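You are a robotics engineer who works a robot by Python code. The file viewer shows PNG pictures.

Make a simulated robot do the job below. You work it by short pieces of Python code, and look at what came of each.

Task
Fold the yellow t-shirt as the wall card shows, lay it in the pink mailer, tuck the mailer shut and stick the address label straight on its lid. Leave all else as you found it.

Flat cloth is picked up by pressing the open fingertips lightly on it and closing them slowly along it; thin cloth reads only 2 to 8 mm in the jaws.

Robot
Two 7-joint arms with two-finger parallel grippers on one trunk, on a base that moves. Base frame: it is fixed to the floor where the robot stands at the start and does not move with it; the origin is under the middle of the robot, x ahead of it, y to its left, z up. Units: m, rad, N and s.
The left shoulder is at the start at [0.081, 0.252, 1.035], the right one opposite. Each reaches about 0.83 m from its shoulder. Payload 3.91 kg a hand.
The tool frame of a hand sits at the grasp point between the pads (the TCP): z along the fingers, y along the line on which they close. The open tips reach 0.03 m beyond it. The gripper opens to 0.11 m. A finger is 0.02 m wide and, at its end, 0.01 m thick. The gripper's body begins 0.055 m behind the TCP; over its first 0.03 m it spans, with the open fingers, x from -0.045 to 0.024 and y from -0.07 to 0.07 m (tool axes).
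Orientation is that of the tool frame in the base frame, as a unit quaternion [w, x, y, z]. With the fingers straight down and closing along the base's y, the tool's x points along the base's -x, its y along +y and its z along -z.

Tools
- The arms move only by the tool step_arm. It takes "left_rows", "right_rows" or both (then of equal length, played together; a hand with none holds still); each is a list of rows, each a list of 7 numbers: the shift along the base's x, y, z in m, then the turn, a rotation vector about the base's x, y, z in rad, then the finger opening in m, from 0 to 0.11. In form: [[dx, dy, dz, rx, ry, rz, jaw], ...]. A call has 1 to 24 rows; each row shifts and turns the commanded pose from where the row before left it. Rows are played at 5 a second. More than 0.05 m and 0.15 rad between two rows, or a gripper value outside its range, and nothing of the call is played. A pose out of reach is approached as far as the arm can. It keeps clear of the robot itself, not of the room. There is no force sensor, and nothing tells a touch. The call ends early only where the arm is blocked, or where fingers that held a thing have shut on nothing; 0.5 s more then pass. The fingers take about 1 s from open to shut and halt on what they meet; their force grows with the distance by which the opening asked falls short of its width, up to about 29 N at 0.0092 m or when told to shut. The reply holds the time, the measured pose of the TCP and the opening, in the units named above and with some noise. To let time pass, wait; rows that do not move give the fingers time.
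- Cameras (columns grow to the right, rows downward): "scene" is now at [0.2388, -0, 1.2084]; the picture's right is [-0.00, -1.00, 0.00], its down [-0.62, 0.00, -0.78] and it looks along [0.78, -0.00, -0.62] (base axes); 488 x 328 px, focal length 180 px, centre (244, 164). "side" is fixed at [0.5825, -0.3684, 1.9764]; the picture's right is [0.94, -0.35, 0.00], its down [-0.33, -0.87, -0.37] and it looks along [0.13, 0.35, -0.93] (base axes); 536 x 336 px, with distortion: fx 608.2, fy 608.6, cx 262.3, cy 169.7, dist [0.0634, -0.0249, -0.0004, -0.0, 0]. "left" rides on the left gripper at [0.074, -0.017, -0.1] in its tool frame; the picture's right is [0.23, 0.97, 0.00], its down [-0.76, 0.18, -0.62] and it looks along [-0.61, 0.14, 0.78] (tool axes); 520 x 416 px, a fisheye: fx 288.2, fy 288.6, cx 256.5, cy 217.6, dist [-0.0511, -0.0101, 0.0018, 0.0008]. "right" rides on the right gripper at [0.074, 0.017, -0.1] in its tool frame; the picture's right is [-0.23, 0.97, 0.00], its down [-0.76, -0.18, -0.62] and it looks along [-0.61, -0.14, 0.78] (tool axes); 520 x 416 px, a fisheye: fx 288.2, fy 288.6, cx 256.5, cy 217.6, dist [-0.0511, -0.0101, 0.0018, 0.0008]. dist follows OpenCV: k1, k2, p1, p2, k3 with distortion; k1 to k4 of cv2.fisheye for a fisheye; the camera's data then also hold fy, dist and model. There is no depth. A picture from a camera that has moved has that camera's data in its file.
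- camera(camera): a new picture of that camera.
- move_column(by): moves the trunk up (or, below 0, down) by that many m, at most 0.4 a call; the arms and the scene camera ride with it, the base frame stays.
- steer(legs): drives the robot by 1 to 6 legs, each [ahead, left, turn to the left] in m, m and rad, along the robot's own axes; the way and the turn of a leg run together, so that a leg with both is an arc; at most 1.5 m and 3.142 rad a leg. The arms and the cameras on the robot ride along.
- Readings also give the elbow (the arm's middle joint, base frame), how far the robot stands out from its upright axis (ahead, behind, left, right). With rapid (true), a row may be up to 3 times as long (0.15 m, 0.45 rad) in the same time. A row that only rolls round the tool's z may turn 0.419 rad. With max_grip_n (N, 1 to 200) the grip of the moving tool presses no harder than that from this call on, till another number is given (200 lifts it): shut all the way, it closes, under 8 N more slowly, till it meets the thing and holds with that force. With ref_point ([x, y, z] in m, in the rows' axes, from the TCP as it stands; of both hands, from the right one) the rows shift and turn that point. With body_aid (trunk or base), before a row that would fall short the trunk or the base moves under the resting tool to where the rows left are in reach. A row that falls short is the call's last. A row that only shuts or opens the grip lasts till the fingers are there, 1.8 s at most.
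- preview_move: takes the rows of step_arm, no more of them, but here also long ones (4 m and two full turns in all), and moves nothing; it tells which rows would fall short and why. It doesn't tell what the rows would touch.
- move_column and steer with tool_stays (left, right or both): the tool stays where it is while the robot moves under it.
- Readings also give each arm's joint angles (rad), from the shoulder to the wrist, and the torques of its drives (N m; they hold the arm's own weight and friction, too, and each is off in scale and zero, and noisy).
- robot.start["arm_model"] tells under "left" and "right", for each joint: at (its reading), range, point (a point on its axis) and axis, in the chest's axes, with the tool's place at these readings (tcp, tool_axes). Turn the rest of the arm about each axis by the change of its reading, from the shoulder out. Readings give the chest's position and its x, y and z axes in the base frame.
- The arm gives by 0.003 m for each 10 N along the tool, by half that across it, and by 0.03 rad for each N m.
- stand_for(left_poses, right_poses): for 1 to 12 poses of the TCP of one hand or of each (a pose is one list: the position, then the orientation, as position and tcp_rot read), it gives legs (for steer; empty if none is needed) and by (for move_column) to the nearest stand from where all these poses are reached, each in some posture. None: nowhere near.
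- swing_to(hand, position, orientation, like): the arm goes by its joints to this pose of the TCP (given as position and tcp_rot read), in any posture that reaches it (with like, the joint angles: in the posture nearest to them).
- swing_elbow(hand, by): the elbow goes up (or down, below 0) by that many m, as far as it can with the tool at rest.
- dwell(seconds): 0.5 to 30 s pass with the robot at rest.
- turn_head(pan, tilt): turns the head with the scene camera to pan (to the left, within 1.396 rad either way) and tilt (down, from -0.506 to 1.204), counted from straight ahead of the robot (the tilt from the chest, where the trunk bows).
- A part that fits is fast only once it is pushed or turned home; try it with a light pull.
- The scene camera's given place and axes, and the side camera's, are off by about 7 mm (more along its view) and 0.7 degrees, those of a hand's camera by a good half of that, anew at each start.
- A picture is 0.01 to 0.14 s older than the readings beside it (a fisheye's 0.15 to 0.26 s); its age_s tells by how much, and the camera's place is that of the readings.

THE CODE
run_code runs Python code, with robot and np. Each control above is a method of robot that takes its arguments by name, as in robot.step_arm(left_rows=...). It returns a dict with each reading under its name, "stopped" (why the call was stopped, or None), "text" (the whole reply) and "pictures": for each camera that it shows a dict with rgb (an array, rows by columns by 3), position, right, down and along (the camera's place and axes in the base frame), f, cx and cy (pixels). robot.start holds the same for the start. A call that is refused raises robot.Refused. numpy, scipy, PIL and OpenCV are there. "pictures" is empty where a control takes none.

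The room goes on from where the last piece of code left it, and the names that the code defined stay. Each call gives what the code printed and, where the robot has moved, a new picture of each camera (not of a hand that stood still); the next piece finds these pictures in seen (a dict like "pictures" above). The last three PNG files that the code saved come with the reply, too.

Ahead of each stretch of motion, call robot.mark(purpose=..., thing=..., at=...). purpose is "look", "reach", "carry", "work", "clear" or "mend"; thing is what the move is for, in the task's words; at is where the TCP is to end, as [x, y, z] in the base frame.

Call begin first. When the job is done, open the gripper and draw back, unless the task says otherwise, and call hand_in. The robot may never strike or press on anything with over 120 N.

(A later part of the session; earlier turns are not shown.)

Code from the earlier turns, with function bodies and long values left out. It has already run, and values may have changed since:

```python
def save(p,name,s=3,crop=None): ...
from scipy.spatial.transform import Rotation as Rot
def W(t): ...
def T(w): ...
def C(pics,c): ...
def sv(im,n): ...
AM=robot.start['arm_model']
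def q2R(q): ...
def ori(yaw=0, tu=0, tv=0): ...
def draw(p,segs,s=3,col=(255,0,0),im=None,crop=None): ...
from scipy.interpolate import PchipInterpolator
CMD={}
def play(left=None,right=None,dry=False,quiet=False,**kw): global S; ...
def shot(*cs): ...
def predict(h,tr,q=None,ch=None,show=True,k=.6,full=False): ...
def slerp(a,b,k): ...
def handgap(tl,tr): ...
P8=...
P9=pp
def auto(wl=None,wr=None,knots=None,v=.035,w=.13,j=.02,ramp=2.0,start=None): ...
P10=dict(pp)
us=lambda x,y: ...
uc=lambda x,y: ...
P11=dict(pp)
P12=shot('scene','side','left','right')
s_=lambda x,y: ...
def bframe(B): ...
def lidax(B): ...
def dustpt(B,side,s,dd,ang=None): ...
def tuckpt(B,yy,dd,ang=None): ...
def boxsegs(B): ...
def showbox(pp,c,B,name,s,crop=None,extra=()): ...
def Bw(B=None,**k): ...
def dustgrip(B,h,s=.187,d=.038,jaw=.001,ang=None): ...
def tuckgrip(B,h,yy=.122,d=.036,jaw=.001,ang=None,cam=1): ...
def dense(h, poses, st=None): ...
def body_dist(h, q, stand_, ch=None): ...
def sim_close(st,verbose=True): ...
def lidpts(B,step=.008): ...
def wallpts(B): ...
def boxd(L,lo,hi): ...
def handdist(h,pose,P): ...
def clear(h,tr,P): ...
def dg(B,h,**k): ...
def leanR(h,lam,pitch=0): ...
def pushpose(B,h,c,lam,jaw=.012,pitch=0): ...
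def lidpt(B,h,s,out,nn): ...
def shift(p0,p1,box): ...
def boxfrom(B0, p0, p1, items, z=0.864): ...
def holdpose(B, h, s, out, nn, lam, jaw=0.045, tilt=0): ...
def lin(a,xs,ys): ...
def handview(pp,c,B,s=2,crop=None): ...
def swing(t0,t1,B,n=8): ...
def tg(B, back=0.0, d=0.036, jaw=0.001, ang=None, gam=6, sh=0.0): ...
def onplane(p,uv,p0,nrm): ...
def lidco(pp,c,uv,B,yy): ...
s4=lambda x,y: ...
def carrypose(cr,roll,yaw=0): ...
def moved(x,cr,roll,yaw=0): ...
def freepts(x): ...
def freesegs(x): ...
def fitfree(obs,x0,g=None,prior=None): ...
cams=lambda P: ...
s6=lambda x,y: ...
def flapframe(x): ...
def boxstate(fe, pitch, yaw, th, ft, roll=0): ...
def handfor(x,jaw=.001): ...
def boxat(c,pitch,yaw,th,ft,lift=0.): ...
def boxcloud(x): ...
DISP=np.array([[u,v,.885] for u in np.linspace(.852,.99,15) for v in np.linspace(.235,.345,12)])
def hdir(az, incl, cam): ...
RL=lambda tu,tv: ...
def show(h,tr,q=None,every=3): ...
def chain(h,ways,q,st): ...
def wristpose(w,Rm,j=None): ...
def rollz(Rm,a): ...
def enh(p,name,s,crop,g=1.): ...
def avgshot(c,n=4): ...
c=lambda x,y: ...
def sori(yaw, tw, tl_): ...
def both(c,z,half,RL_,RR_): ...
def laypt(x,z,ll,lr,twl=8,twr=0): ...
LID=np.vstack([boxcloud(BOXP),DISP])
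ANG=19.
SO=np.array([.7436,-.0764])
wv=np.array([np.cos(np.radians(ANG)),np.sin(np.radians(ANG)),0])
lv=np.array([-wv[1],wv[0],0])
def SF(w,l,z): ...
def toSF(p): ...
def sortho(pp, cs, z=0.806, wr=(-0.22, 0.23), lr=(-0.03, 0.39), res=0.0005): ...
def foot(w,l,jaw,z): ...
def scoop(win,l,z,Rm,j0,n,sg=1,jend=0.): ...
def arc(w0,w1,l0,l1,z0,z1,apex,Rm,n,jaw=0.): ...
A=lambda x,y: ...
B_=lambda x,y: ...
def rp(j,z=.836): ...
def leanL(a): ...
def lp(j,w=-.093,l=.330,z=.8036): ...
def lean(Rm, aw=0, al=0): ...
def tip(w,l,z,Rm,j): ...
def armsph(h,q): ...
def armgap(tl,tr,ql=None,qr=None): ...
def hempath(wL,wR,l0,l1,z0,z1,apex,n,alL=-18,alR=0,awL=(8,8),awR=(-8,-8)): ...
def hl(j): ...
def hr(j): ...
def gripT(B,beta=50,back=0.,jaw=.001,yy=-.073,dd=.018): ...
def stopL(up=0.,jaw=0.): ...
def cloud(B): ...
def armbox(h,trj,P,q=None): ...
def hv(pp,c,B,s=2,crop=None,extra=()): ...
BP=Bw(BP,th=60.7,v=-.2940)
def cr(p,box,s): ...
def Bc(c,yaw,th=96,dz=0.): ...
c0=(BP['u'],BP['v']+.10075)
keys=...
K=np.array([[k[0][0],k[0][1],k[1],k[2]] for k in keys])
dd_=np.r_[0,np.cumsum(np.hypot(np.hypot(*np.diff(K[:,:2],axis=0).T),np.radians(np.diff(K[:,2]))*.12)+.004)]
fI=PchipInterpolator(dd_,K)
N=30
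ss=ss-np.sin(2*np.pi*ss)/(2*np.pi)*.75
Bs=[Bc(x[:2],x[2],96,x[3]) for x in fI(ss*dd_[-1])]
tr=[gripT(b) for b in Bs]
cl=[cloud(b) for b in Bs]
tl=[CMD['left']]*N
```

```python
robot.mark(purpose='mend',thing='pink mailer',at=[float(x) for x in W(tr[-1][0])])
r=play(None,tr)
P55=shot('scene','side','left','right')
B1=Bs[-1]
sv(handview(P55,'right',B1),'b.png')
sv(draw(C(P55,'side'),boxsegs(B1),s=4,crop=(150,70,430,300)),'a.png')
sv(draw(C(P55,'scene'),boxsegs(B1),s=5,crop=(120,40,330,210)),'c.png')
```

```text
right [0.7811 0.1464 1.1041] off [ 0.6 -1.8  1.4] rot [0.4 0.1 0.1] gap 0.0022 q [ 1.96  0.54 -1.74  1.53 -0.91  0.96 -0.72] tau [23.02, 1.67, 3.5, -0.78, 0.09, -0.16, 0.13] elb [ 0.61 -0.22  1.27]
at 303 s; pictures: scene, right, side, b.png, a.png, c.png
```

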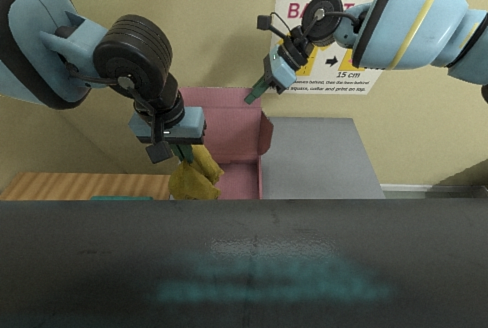

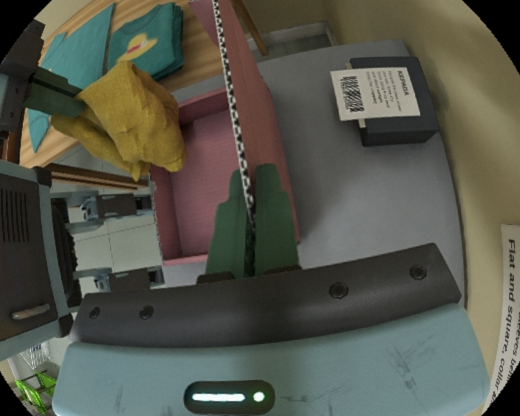

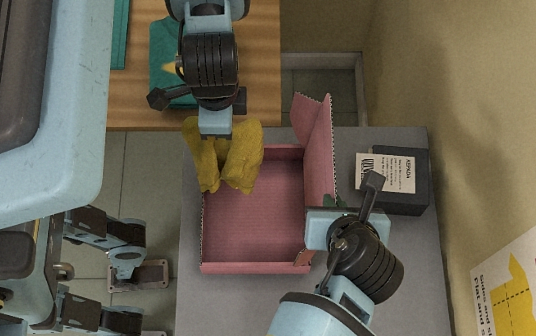

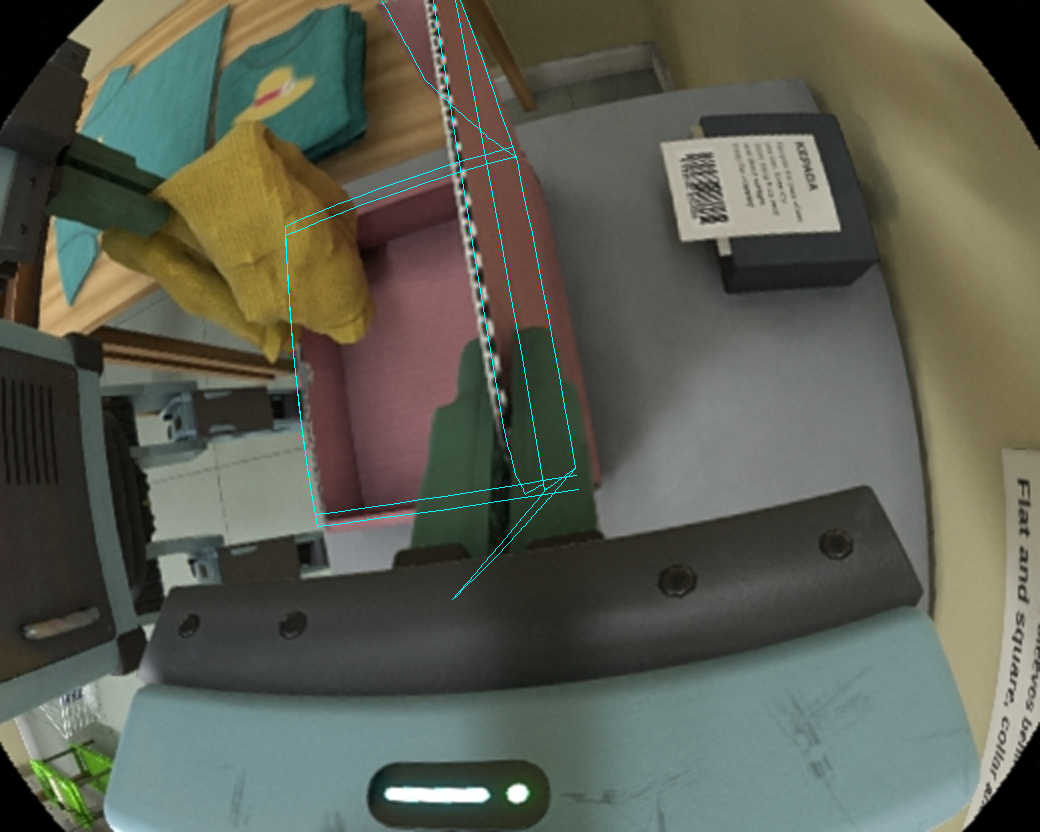

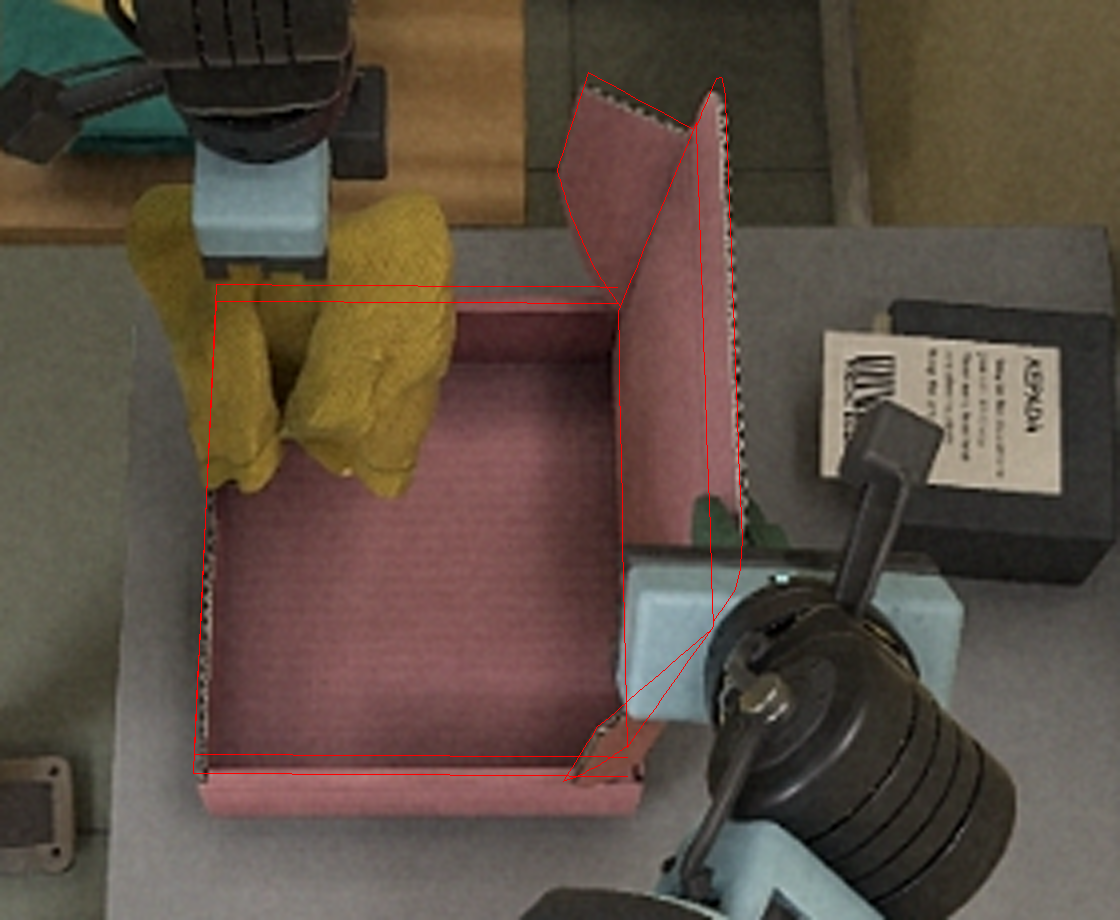

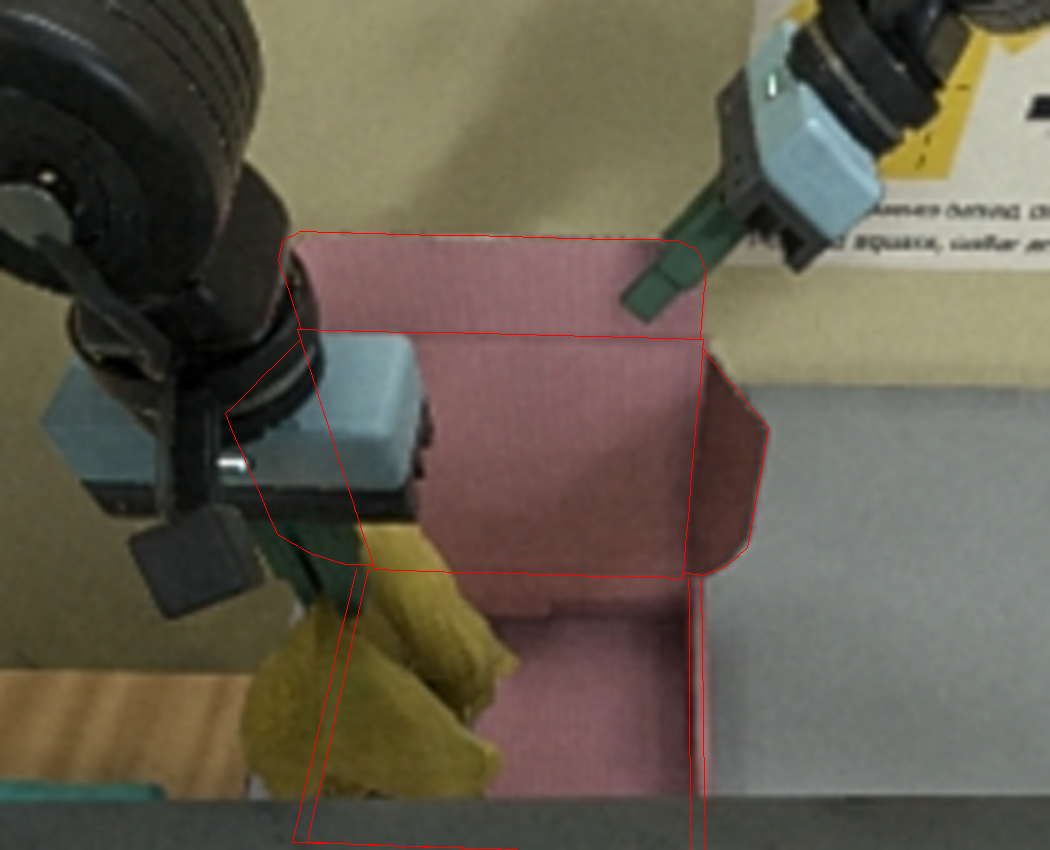

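```python
B1=Bw(BP,u=.7545,v=.2405,yaw=0,th=96)
PB=cloud(B1); LID_old=LID; LID=PB[::2]
def ax(A): a_=np.radians(A); return np.array([np.cos(a_),np.sin(a_),0]),np.array([np.sin(a_),-np.cos(a_),0])   # outward normal of fold, 'right/far' direction along the fold
def lean2(Rm,A,an=0,af=0):
    nn,ff=ax(A)   # an: fingers point toward +nn ; af: toward +ff
    return Rot.from_rotvec(np.radians(an)*ff).as_matrix()@Rot.from_rotvec(-np.radians(af)*nn).as_matrix()@Rm
def tp(p,Rm,j): return [np.array(p,float)-.03*Rm[:,2],Rm,float(j)]
def relay(F,A):
    nn,ff=ax(A); F=np.r_[F,0]; Cc=F-.172*nn; ways=[]
    R0=ori(A-90)
    ways.append(tp(np.array([.595,.12,1.062]),lean2(ori((A-90)/2),A,-10),0))
    ways.append(tp(Cc+.05*nn+[0,0,1.03],lean2(R0,A,-24),0))
    for an,le in ((80,-26),(62,-28),(44,-30),(26,-30),(9,-30)):
        ways.append(tp(Cc+.160*np.cos(np.radians(an))*nn+[0,0,.803+.160*np.sin(np.radians(an))],lean2(R0,A,le),0))
    return ways
def pair(F,A,z,an=0,j=0,half=.052,out=8):
    nn,ff=ax(A); F=np.r_[F[:2],z]
    return tp(F-half*ff,lean2(ori(A-90),A,an,out),j),tp(F+half*ff,lean2(ori(A+90),A,an,-out),j)
print(lean2(ori(0),90,-20)[:,2],lean2(ori(0),90,0,8)[:,2])
for F,A in [((.65,.0),90),((.66,-.005),75),((.68,-.02),60),((.69,-.04),45)]:
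    print(F,A)
    t_,_=auto(relay(F,A),None,v=.03); q_=show('left',t_)
    print(' box',min(handdist('left',x,PB).min() for x in t_[-6:]),armbox('left',t_,PB).min())
    nn,ff=ax(A); a_,b_=pair(np.r_[F,0]-.015*nn,A,.804,0,.045)
    tL,_=auto([a_],None,start={'left':t_[-1]}); q1=show('left',tL,q_)
    _,tR=auto(None,[[np.array([.79,.02,1.14]),CMD['right'][1],.03],[np.array([.78,-.10,1.03]),ori(230),.04],b_]); q2=show('right',tR)
    print(' pick box',handdist('left',a_,PB).min(),handdist('right',b_,PB).min(),armbox('left',tL[-1:],PB,q1),armbox('right',tR[-1:],PB,q2),'gap',handgap([a_],[b_]),armgap([a_],[b_],q1,q2)[0])
```

```text
[-0.     -0.342  -0.9397] [ 0.1392 -0.     -0.9903]
(0.65, 0.0) 90
left 26 err 0.0532 mg 0.00 obst 0.012 hand 0.025 step 0.14 q [ 1.44 -0.04 -1.79  1.39 -1.85  0.8  -1.7 ] elb [0.59 0.39 1.1 ]
 box 0.0246 0.069
Traceback (most recent call last):
  File "code178", line 25, in <module>
    tL,_=auto([a_],None,start={'left':t_[-1]}); q1=show('left',tL,q_)
                                                   ~~~~^^^^^^^^^^^^^^
  File "code117", line 2, in show
    Q,clr,em,mg=predict(h,tr,q,k=1,show=False,full=True); Qa=np.array(Q); st=np.abs(np.diff(Qa,axis=0)).max() if len(Q)>1 else 0
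                ~~~~~~~^^^^^^^^^^^^^^^^^^^^^^^^^^^^^^^^^
  File "code37", line 9, in predict
    q=np.array(S[h+'_joint angles'] if q is None else q); ch=chestT(S) if ch is None else ch; rg=np.array(AM[h]['range']); cl=mg=9; em=0; st=0; Q=[]
ValueError: setting an array element with a sequence. The requested array has an inhomogeneous shape after 1 dimensions. The detected shape was (2,) + inhomogeneous part.
at 303 s; pictures: none, as the robot has not moved
```

```python
def sh(h,t_,q=None):
    Q,clr,em,mg=predict(h,t_,q,k=1,show=False,full=True); Qa=np.array(Q); rg=np.array(AM[h]['range'])
    m_=np.minimum(Qa-rg[:,0],rg[:,1]-Qa); i_=np.unravel_index(m_.argmin(),m_.shape)
    st=np.abs(np.diff(Qa,axis=0)).max() if len(Q)>1 else 0
    print('  ',h,len(Q),'err %.4f mg %.2f (row %d j%d) step %.2f'%(em,m_.min(),i_[0],i_[1]+1,st),'q',Qa[-1].round(2))
    return Qa[-1]
def scan(F,A):
    print(F,A)
    t_,_=auto(relay(F,A),None,v=.03); q_=sh('left',t_)
    print('   box',min(handdist('left',x,PB).min() for x in t_[-6:]),armbox('left',t_,PB).min())
    nn,ff=ax(A); a_,b_=pair(np.r_[F,0]-.015*nn,A,.804,0,.045)
    tL,_=auto([a_],None,start={'left':t_[-1]}); q1=sh('left',tL,q_)
    _,tR=auto(None,[[np.array([.79,.02,1.14]),CMD['right'][1],.03],[np.array([.78,-.10,1.03]),ori(230),.04],b_]); q2=sh('right',tR)
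    print('   pick box',handdist('left',a_,PB).min(),handdist('right',b_,PB).min(),armbox('left',tL[-1:],PB,q1),armbox('right',tR[-1:],PB,q2),'gap',handgap([a_],[b_]),armgap([a_],[b_],q1,q2)[0])
for F,A in [((.65,.015),90),((.66,.0),75),((.68,-.015),60),((.69,-.03),45),((.70,-.04),30)]: scan(F,A)
```

```text
(0.65, 0.015) 90
   left 25 err 0.0138 mg 0.00 (row 16 j2) step 0.14 q [ 1.51 -0.01 -1.87  1.44 -1.8   0.73 -1.66]
   box 0.0116 0.063
   left 6 err 0.0000 mg 0.05 (row 5 j2) step 0.12 q [ 1.5  -0.35 -1.95  1.3  -1.94  1.26 -1.39]
   right 21 err 0.0000 mg 0.34 (row 19 j3) step 0.16 q [ 1.8   0.5  -2.22  1.63 -1.47  0.97  1.09]
   pick box 0.0505 0.0505 [0.107] [0.083] gap [0.035] [0.041]
(0.66, 0.0) 75
   left 25 err 0.0447 mg 0.00 (row 14 j2) step 0.13 q [ 1.42 -0.07 -1.72  1.23 -1.61  0.89 -2.2 ]
   box 0.022 0.041
   left 6 err 0.0001 mg 0.08 (row 5 j2) step 0.13 q [ 1.48 -0.32 -1.92  1.3  -1.97  1.24 -1.68]
   right 22 err 0.0000 mg 0.34 (row 19 j3) step 0.16 q [ 1.81  0.59 -2.23  1.64 -1.46  0.95  1.27]
   pick box 0.0453 0.0744 [0.104] [0.117] gap [0.035] [0.043]
(0.68, -0.015) 60
   left 25 err 0.0763 mg 0.00 (row 14 j2) step 0.15 q [ 1.38 -0.22 -1.63  0.9  -1.45  1.08 -2.7 ]
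   box 0.0146 0.022
   left 6 err 0.0001 mg 0.10 (row 5 j2) step 0.17 q [ 1.49 -0.3  -1.91  1.25 -1.94  1.2  -2.02]
   right 24 err 0.0000 mg 0.34 (row 21 j3) step 0.14 q [ 1.81  0.65 -2.23  1.61 -1.44  0.92  1.43]
   pick box 0.0447 0.0979 [0.1] [0.149] gap [0.035] [0.043]
(0.69, -0.03) 45
   left 25 err 0.0937 mg 0.00 (row 13 j2) step 0.16 q [ 1.35 -0.4  -1.44  0.4  -1.52  1.31 -3.  ]
   box 0.0325 -0.013
   left 6 err 0.0232 mg 0.00 (row 0 j2) step 0.22 q [ 1.41 -0.27 -1.79  1.2  -2.01  1.24 -2.38]
   right 26 err 0.0000 mg 0.33 (row 23 j3) step 0.14 q [ 1.81  0.73 -2.23  1.64 -1.46  0.89  1.64]
   pick box 0.0498 0.1245 [0.098] [0.179] gap [0.035] [0.043]
(0.7, -0.04) 30
   left 25 err 0.2175 mg 0.00 (row 13 j2) step 0.17 q [ 1.36 -0.4  -1.42  0.38 -1.54  1.44 -3.  ]
   box 0.0622 -0.039
   left 6 err 0.2044 mg 0.00 (row 0 j2) step 0.31 q [ 1.46 -0.28 -1.84  1.13 -1.87  1.15 -2.72]
   right 28 err 0.0000 mg 0.33 (row 24 j3) step 0.14 q [ 1.81  0.8  -2.23  1.67 -1.49  0.86  1.89]
   pick box 0.0517 0.1483 [0.084] [0.2] gap [0.035] [0.043]
at 303 s; pictures: none, as the robot has not moved
```

```python
def relay(F,A):
    nn,ff=ax(A); F=np.r_[F,0]; Cc=F-.172*nn; ways=[]
    R0=ori(A-90)
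    ways.append(tp(np.array([.605,.12,1.065]),lean2(R0,A,-16),0))
    ways.append(tp(Cc+.06*nn+[0,0,1.025],lean2(R0,A,-38),0))
    for an,le in ((79,-42),(62,-39),(44,-33),(26,-28),(9,-24)):
        ways.append(tp(Cc+.161*np.cos(np.radians(an))*nn+[0,0,.803+.161*np.sin(np.radians(an))],lean2(R0,A,le),0))
    return ways
Fp,Ap=(.645,.012),90
wl=relay(Fp,Ap)
gR=gripT(Bs[-1])
# right: open, draw back along the fingers, then away to the right rear
wr=[[gR[0],gR[1],.012],[gR[0]-.02*gR[1][:,2],gR[1],.028],[gR[0]-.06*gR[1][:,2],gR[1],.034],[np.array([.80,-.03,1.13]),slerp(gR[1],ori(200),.35),.04],[np.array([.81,-.12,1.02]),lean2(ori(190),90,5,-14),.044]]
_,tr=auto(None,wr,v=.03)
tl,_=auto(wl,None,v=.022)
print(len(tl),len(tr))
tl=[CMD['left']]*6+tl; tr=tr+[tr[-1]]*(len(tl)-len(tr))
sh('left',tl); sh('right',tr)
print(min(handdist('left',x,PB).min() for x in tl),armbox('left',tl,PB).min(),armbox('right',tr,PB).min())
print(armgap(tl,tr)[0])
print([round(x[0][2]-.03*0+.03*x[1][2,2],3) for x in tl])
```

```text
32 18
   left 38 err 0.0000 mg 0.15 (row 27 j2) step 0.07 q [ 1.57 -0.09 -1.92  1.4  -1.76  0.8  -1.62]
   right 38 err 0.0000 mg 0.38 (row 17 j3) step 0.09 q [ 2.1   0.64 -2.19  1.25 -1.    1.41  0.28]
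0.0228 0.077 0.072
[0.146 0.154 0.17  0.19  0.21  0.231 0.244 0.249 0.245 0.238 0.23  0.222 0.215 0.207 0.2   0.194 0.186 0.171 0.154 0.138 0.122 0.108 0.096 0.086 0.081 0.086
 0.087 0.089 0.092 0.095 0.101 0.109 0.119 0.13  0.142 0.155 0.165 0.167]
[np.float64(1.06), np.float64(1.06), np.float64(1.06), np.float64(1.06), np.float64(1.06), np.float64(1.06), np.float64(1.061), np.float64(1.062), np.float64(1.062), np.float64(1.063), np.float64(1.064), np.float64(1.064), np.float64(1.064), np.float64(1.065), np.float64(1.065), np.float64(1.065), np.float64(1.064), np.float64(1.062), np.float64(1.059), np.float64(1.056), np.float64(1.052), np.float64(1.048), np.float64(1.042), np.float64(1.035), np.float64(1.026), np.float64(1.009), np.float64(0.99), np.float64(0.97), np.float64(0.955), np.float64(0.95), np.float64(0.941), np.float64(0.928), np.float64(0.912), np.float64(0.895), np.float64(0.875), np.float64(0.855), np.float64(0.838), np.float64(0.828)]
at 303 s; pictures: none, as the robot has not moved
```

```python
wl[0][0]=wl[0][0]+np.array([0,0,.018])
tl,_=auto(wl,None,v=.02)
_,tr=auto(None,wr,v=.028)
tl=[CMD['left']]*4+tl; tr=tr+[tr[-1]]*(len(tl)-len(tr))
print(armgap(tl,tr)[0].min())
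robot.mark(purpose='mend',thing='yellow t-shirt',at=[float(x) for x in W(tl[-1][0])])
r=play(tl,tr)
P56=shot('scene','side','left','right')
save(P56['left'],'c.png',s=2)
save(P56['right'],'b.png',s=2)
save(P56['scene'],'a.png',s=5,crop=(160,60,370,215))
```

```text
0.081
left [0.6459 0.0098 0.8552] off [ 0.9 -1.4 -0.4] rot [-0.4 -0.  -0. ] gap 0.0038 q [ 1.61 -0.11 -1.98  1.4  -1.7   0.74 -1.61] tau [16.36, -1.96, 7.77, -0.7, 0.24, -0.49, -0.13] elb [0.61 0.37 1.15]
right [ 0.8097 -0.1211  1.0195] off [-0.3 -1.1 -0.5] rot [ 0.1 -0.1  0.2] gap 0.0428 q [ 2.09  0.65 -2.17  1.26 -1.02  1.42  0.28] tau [25.68, 1.5, 3.27, -2.49, 0.07, 0.07, 0.06] elb [ 0.59 -0.26  1.29]
at 312 s; pictures: scene, right, left, side, c.png, b.png, a.png
```

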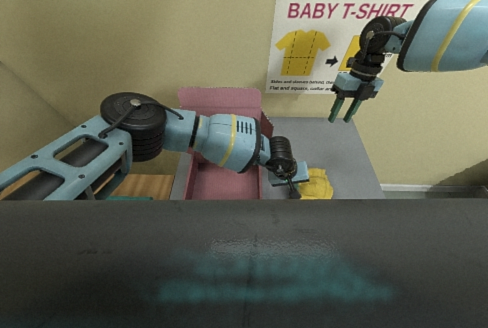

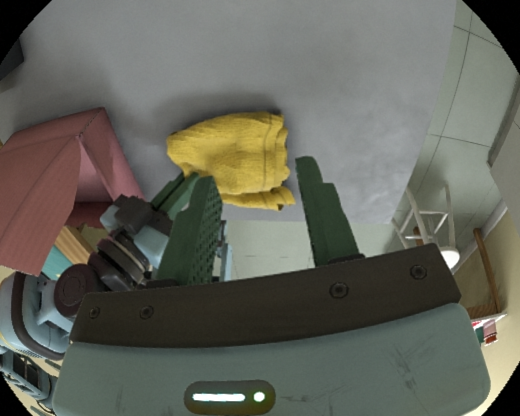

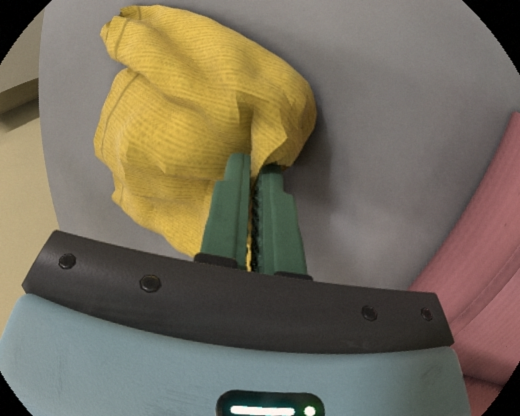

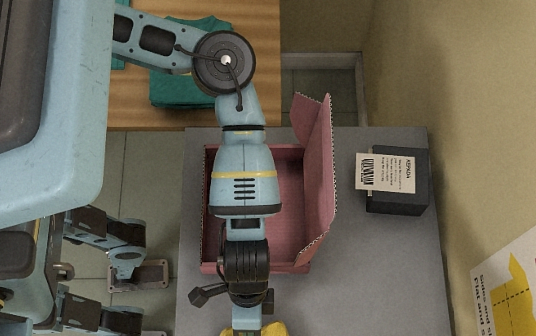

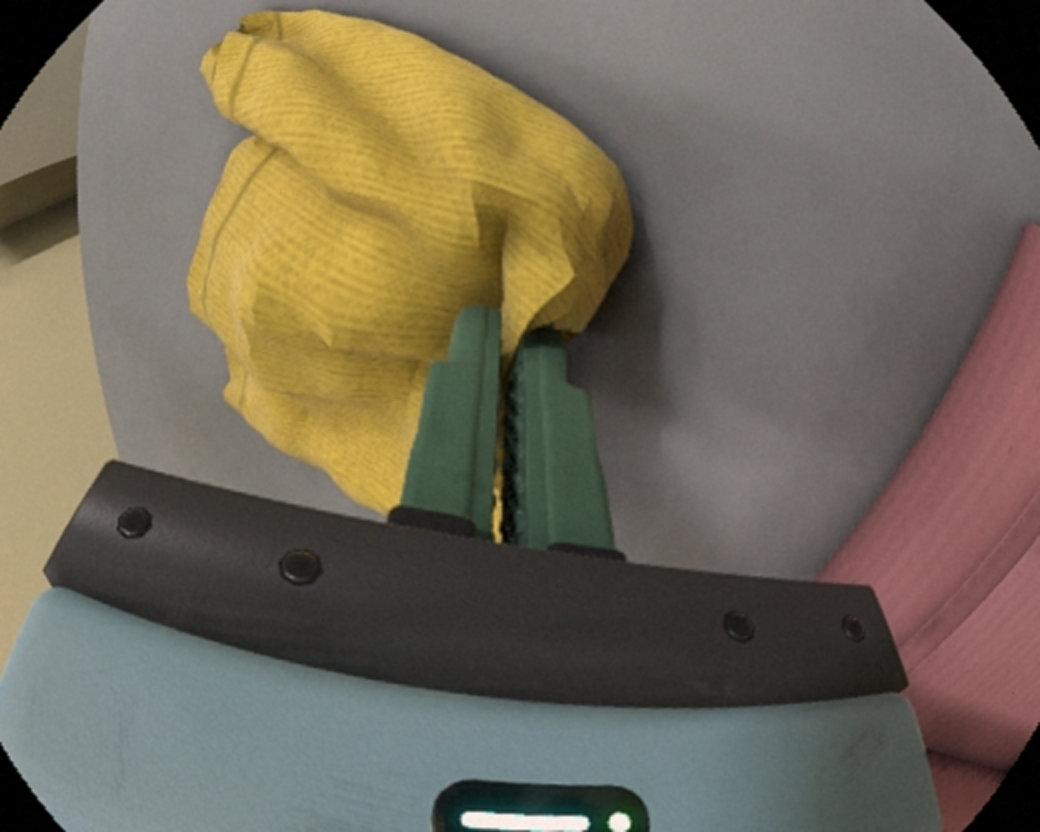

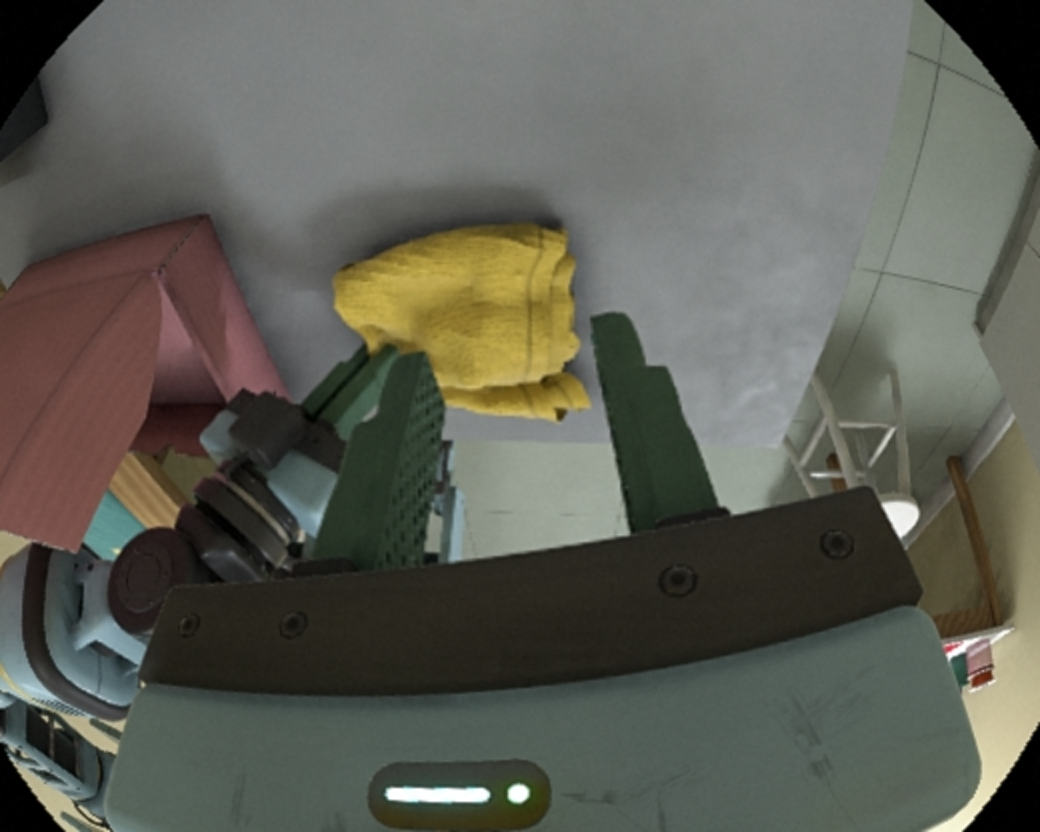

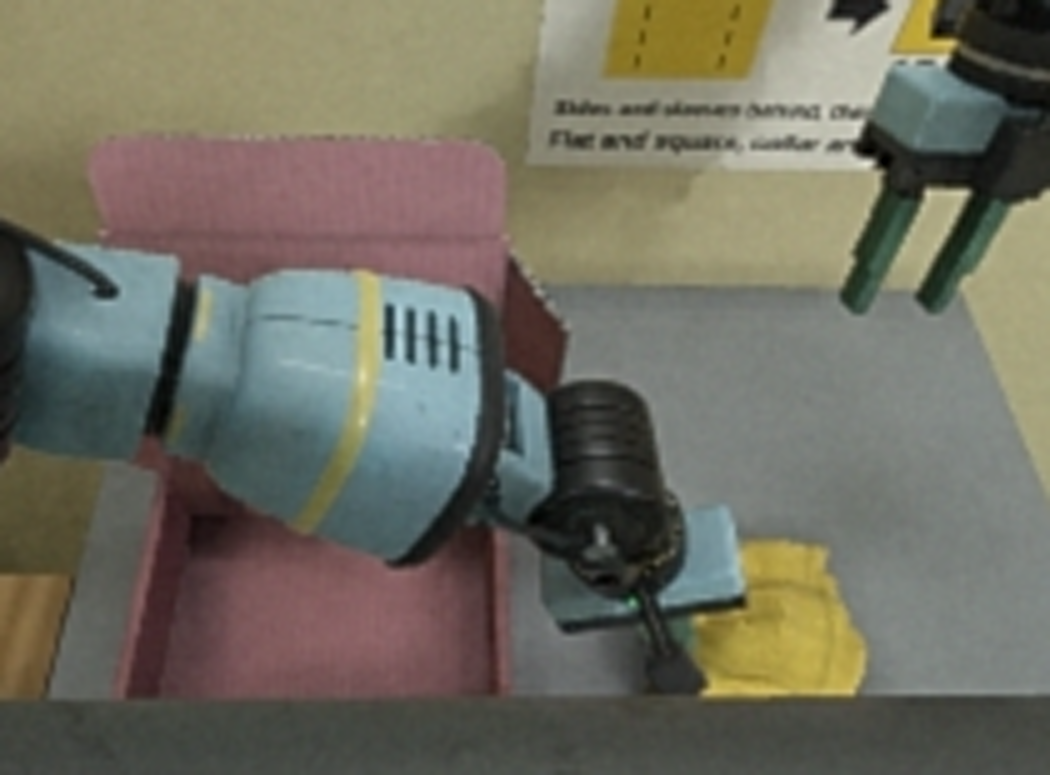

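```python
SO_old,ANG_old,wv_old,lv_old=SO.copy(),ANG,wv.copy(),lv.copy()
print(SO)
SO=np.array([.645,-.16]); ANG=0; wv=np.array([1.,0,0]); lv=np.array([0,1.,0])
try: print(SF(0,0,.8))
except Exception as ex:
    SO=np.array([.645,-.16,0]); print(SF(0,0,.8))
def so(pp,cs,z=.815,res=.00035): return sortho(pp,cs,z=z,wr=(-.14,.14),lr=(-.05,.23),res=res)
P56['right']=avgshot('right',4); P56['left']=avgshot('left',3); P56['scene']=avgshot('scene',4)
sv(so(P56,['left','right'],z=.81),'a.png')
sv(so(P56,['left','right'],z=.835),'b.png')
save(P56['right'],'c.png',s=6,crop=(150,90,320,230))
```

```text
[ 0.7436 -0.0764]
[ 0.645 -0.16   0.8  ]
at 312 s; pictures: a.png, b.png, c.png
```

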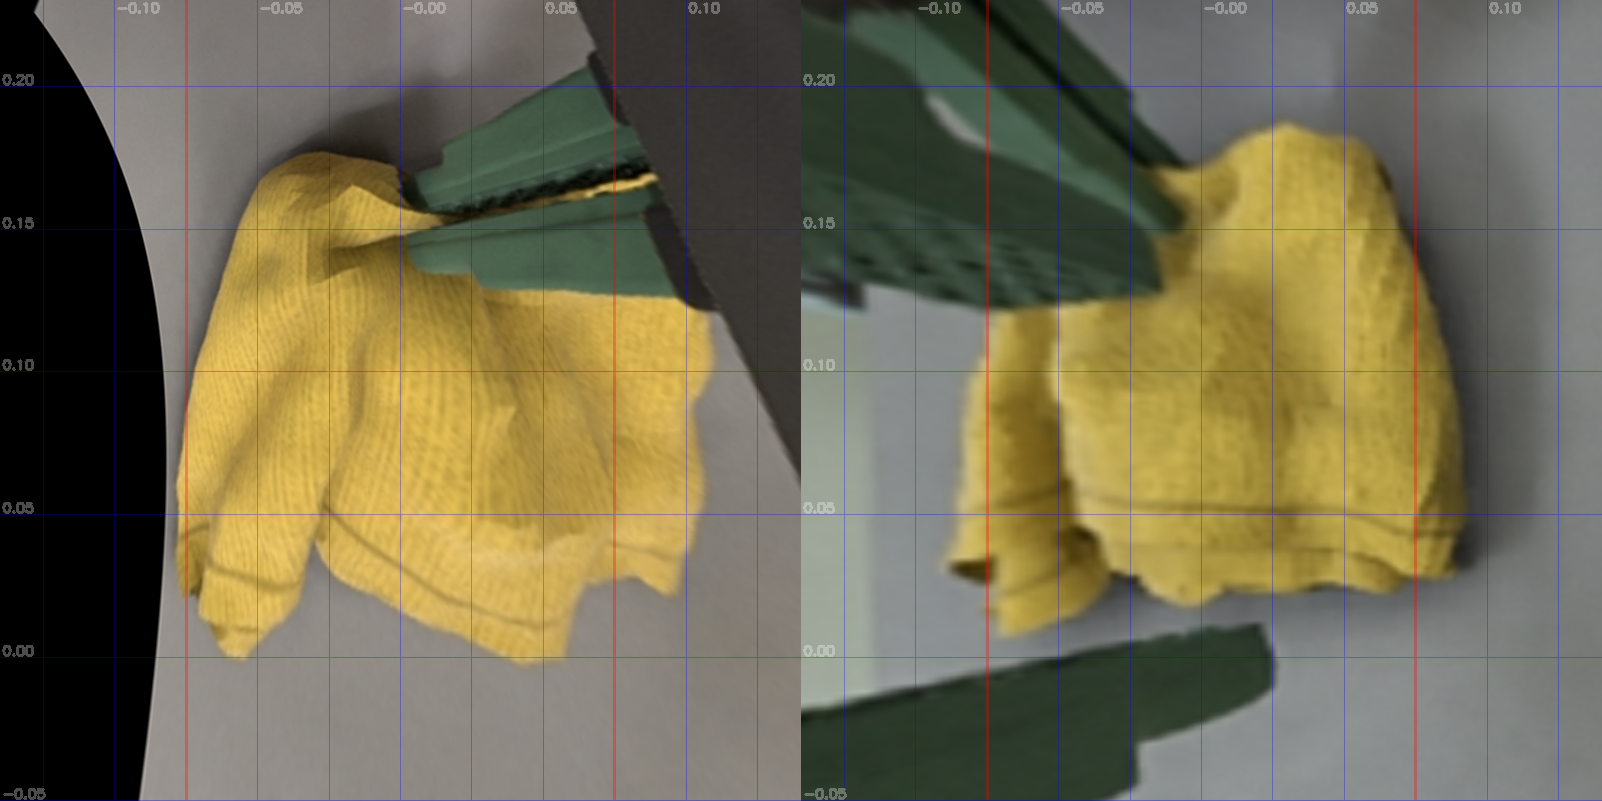

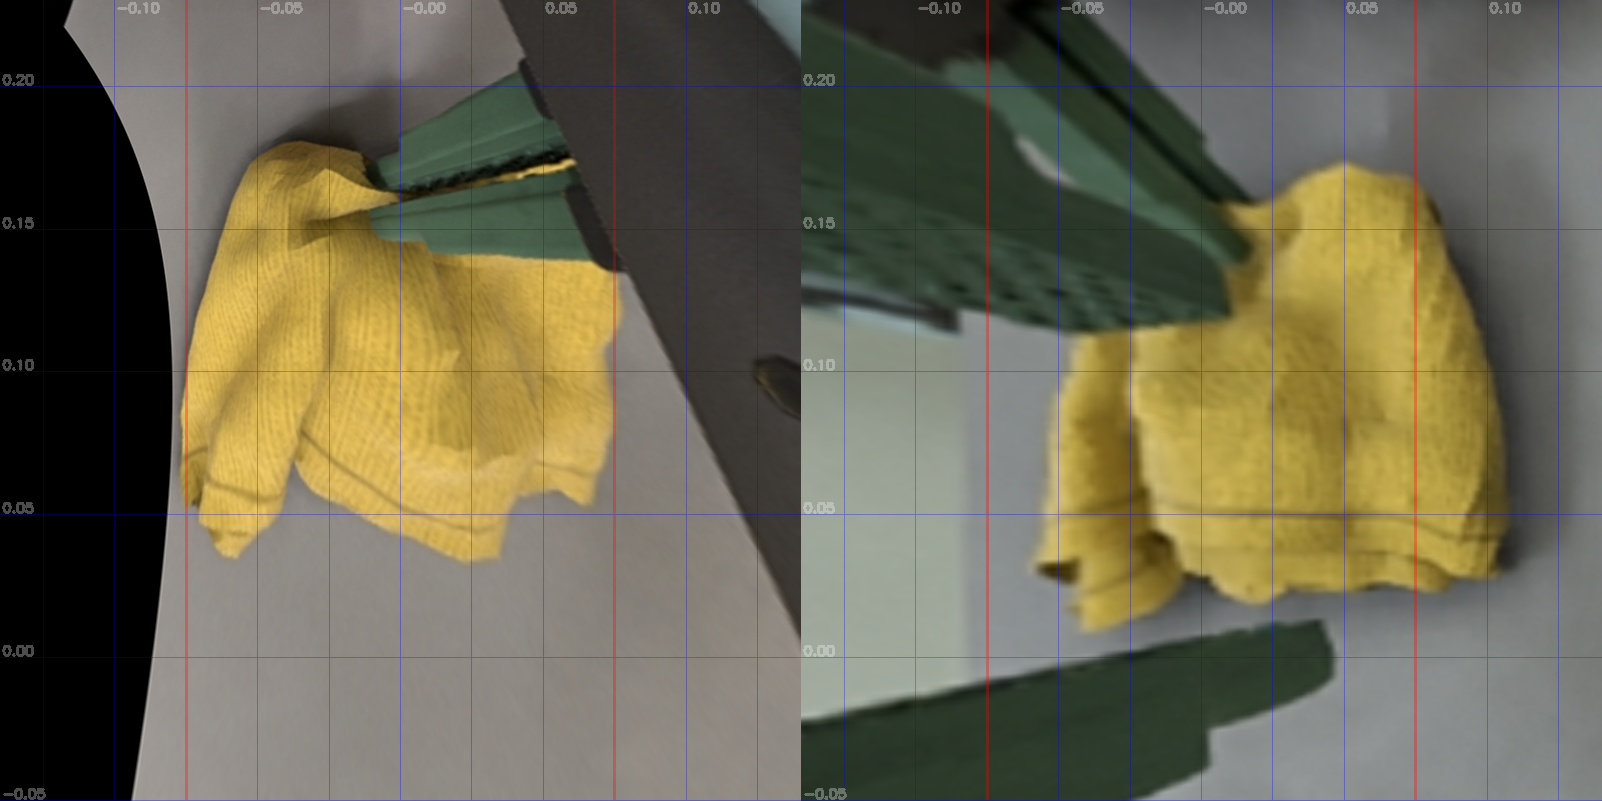

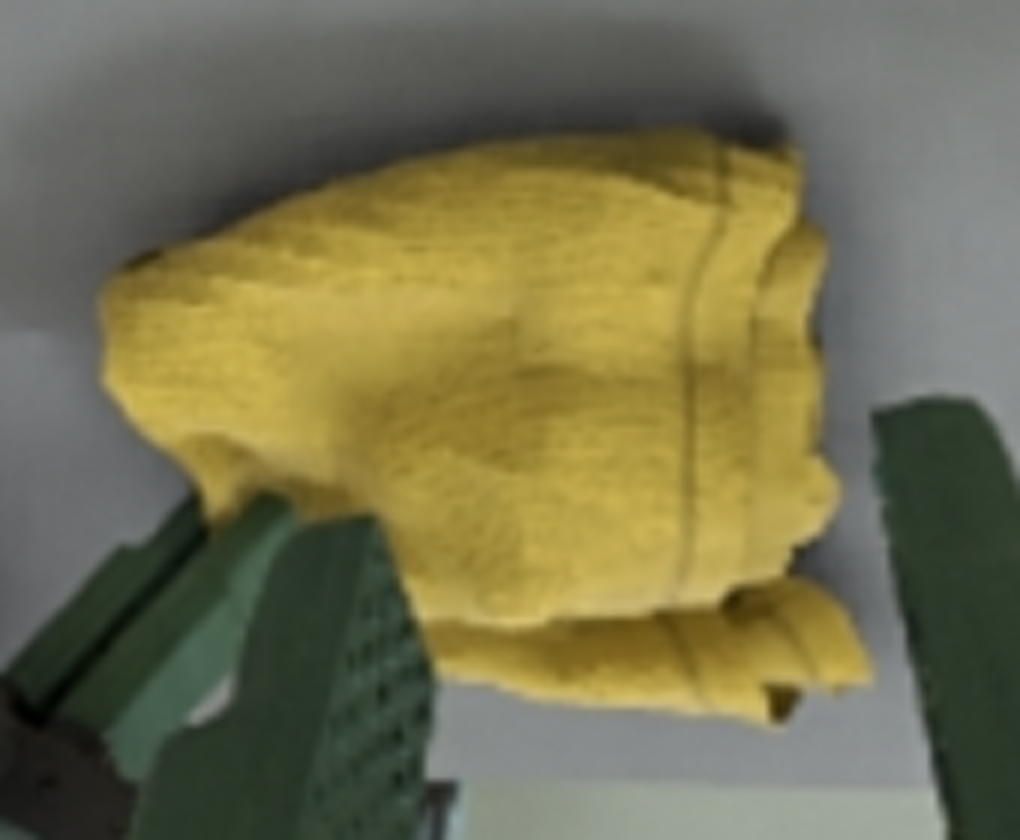

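```python
RLq=lean2(ori(0),90,-9,8); RRq=lean2(ori(180),90,-9,-8)
p0,R0,_=CMD['left']
wl=[[p0+np.array([0,0,.002]),R0,.018],[p0+np.array([-.004,.006,.03]),lean2(ori(0),90,-20,2),.032],tp(SF(-.046,.165,.878),RLq,.048)]
wr=[tp(SF(.11,.10,.93),lean2(ori(184),90,-3,-12),.046),tp(SF(.056,.165,.878),RRq,.048)]
tl,_=auto(wl,None,v=.014); _,tr=auto(None,wr,v=.02)
N=max(len(tl),len(tr)); tl+=[tl[-1]]*(N-len(tl)); tr=[CMD['right']]*(N-len(tr))+tr
sh('left',tl); sh('right',tr); print(handgap(tl,tr),armgap(tl,tr)[0],min(handdist('left',x,PB).min() for x in tl),min(handdist('right',x,PB).min() for x in tr),armbox('right',tr,PB).min())
if handgap(tl,tr).min()>.02:
    r=play(tl,tr)
    P57=shot('scene','side','left','right')
    sv(so(P57,['left','right'],z=.81),'a.png')
    save(P57['left'],'c.png',s=2)
    save(P57['right'],'b.png',s=2)
```

```text
left 12 err 0.0001 mg 0.17 (row 8 j2) step 0.07 q [ 1.69 -0.21 -1.88  1.58 -1.89  1.17 -1.27]
   right 12 err 0.0001 mg 0.33 (row 9 j3) step 0.09 q [ 1.98  0.43 -2.23  1.71 -1.4   1.16  1.21]
[0.146 0.13  0.111 0.089 0.074 0.068 0.067 0.066 0.059 0.049 0.038 0.033] [0.158 0.141 0.119 0.097 0.083 0.076 0.075 0.075 0.068 0.058 0.047 0.041] 0.0233 0.0325 0.053
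left [0.5958 0.0083 0.9071] off [ 0.9 -1.4 -0.2] rot [-0.  -0.1 -0.3] gap 0.0477 q [ 1.82 -0.27 -2.    1.58 -1.77  1.03 -1.24] tau [13.51, -0.14, 7.4, -1.83, -0.03, -0.35, -0.04] elb [0.61 0.32 1.22]
right [0.7047 0.0086 0.9066] off [-0.5 -1.  -0.7] rot [-0.2  0.   0. ] gap 0.0489 q [ 1.96  0.45 -2.2   1.72 -1.43  1.19  1.21] tau [22.82, 3.12, 3.26, -0.76, -0.11, 0.01, 0.05] elb [ 0.62 -0.2   1.26]
at 315 s; pictures: scene, right, left, side, a.png, c.png, b.png
```

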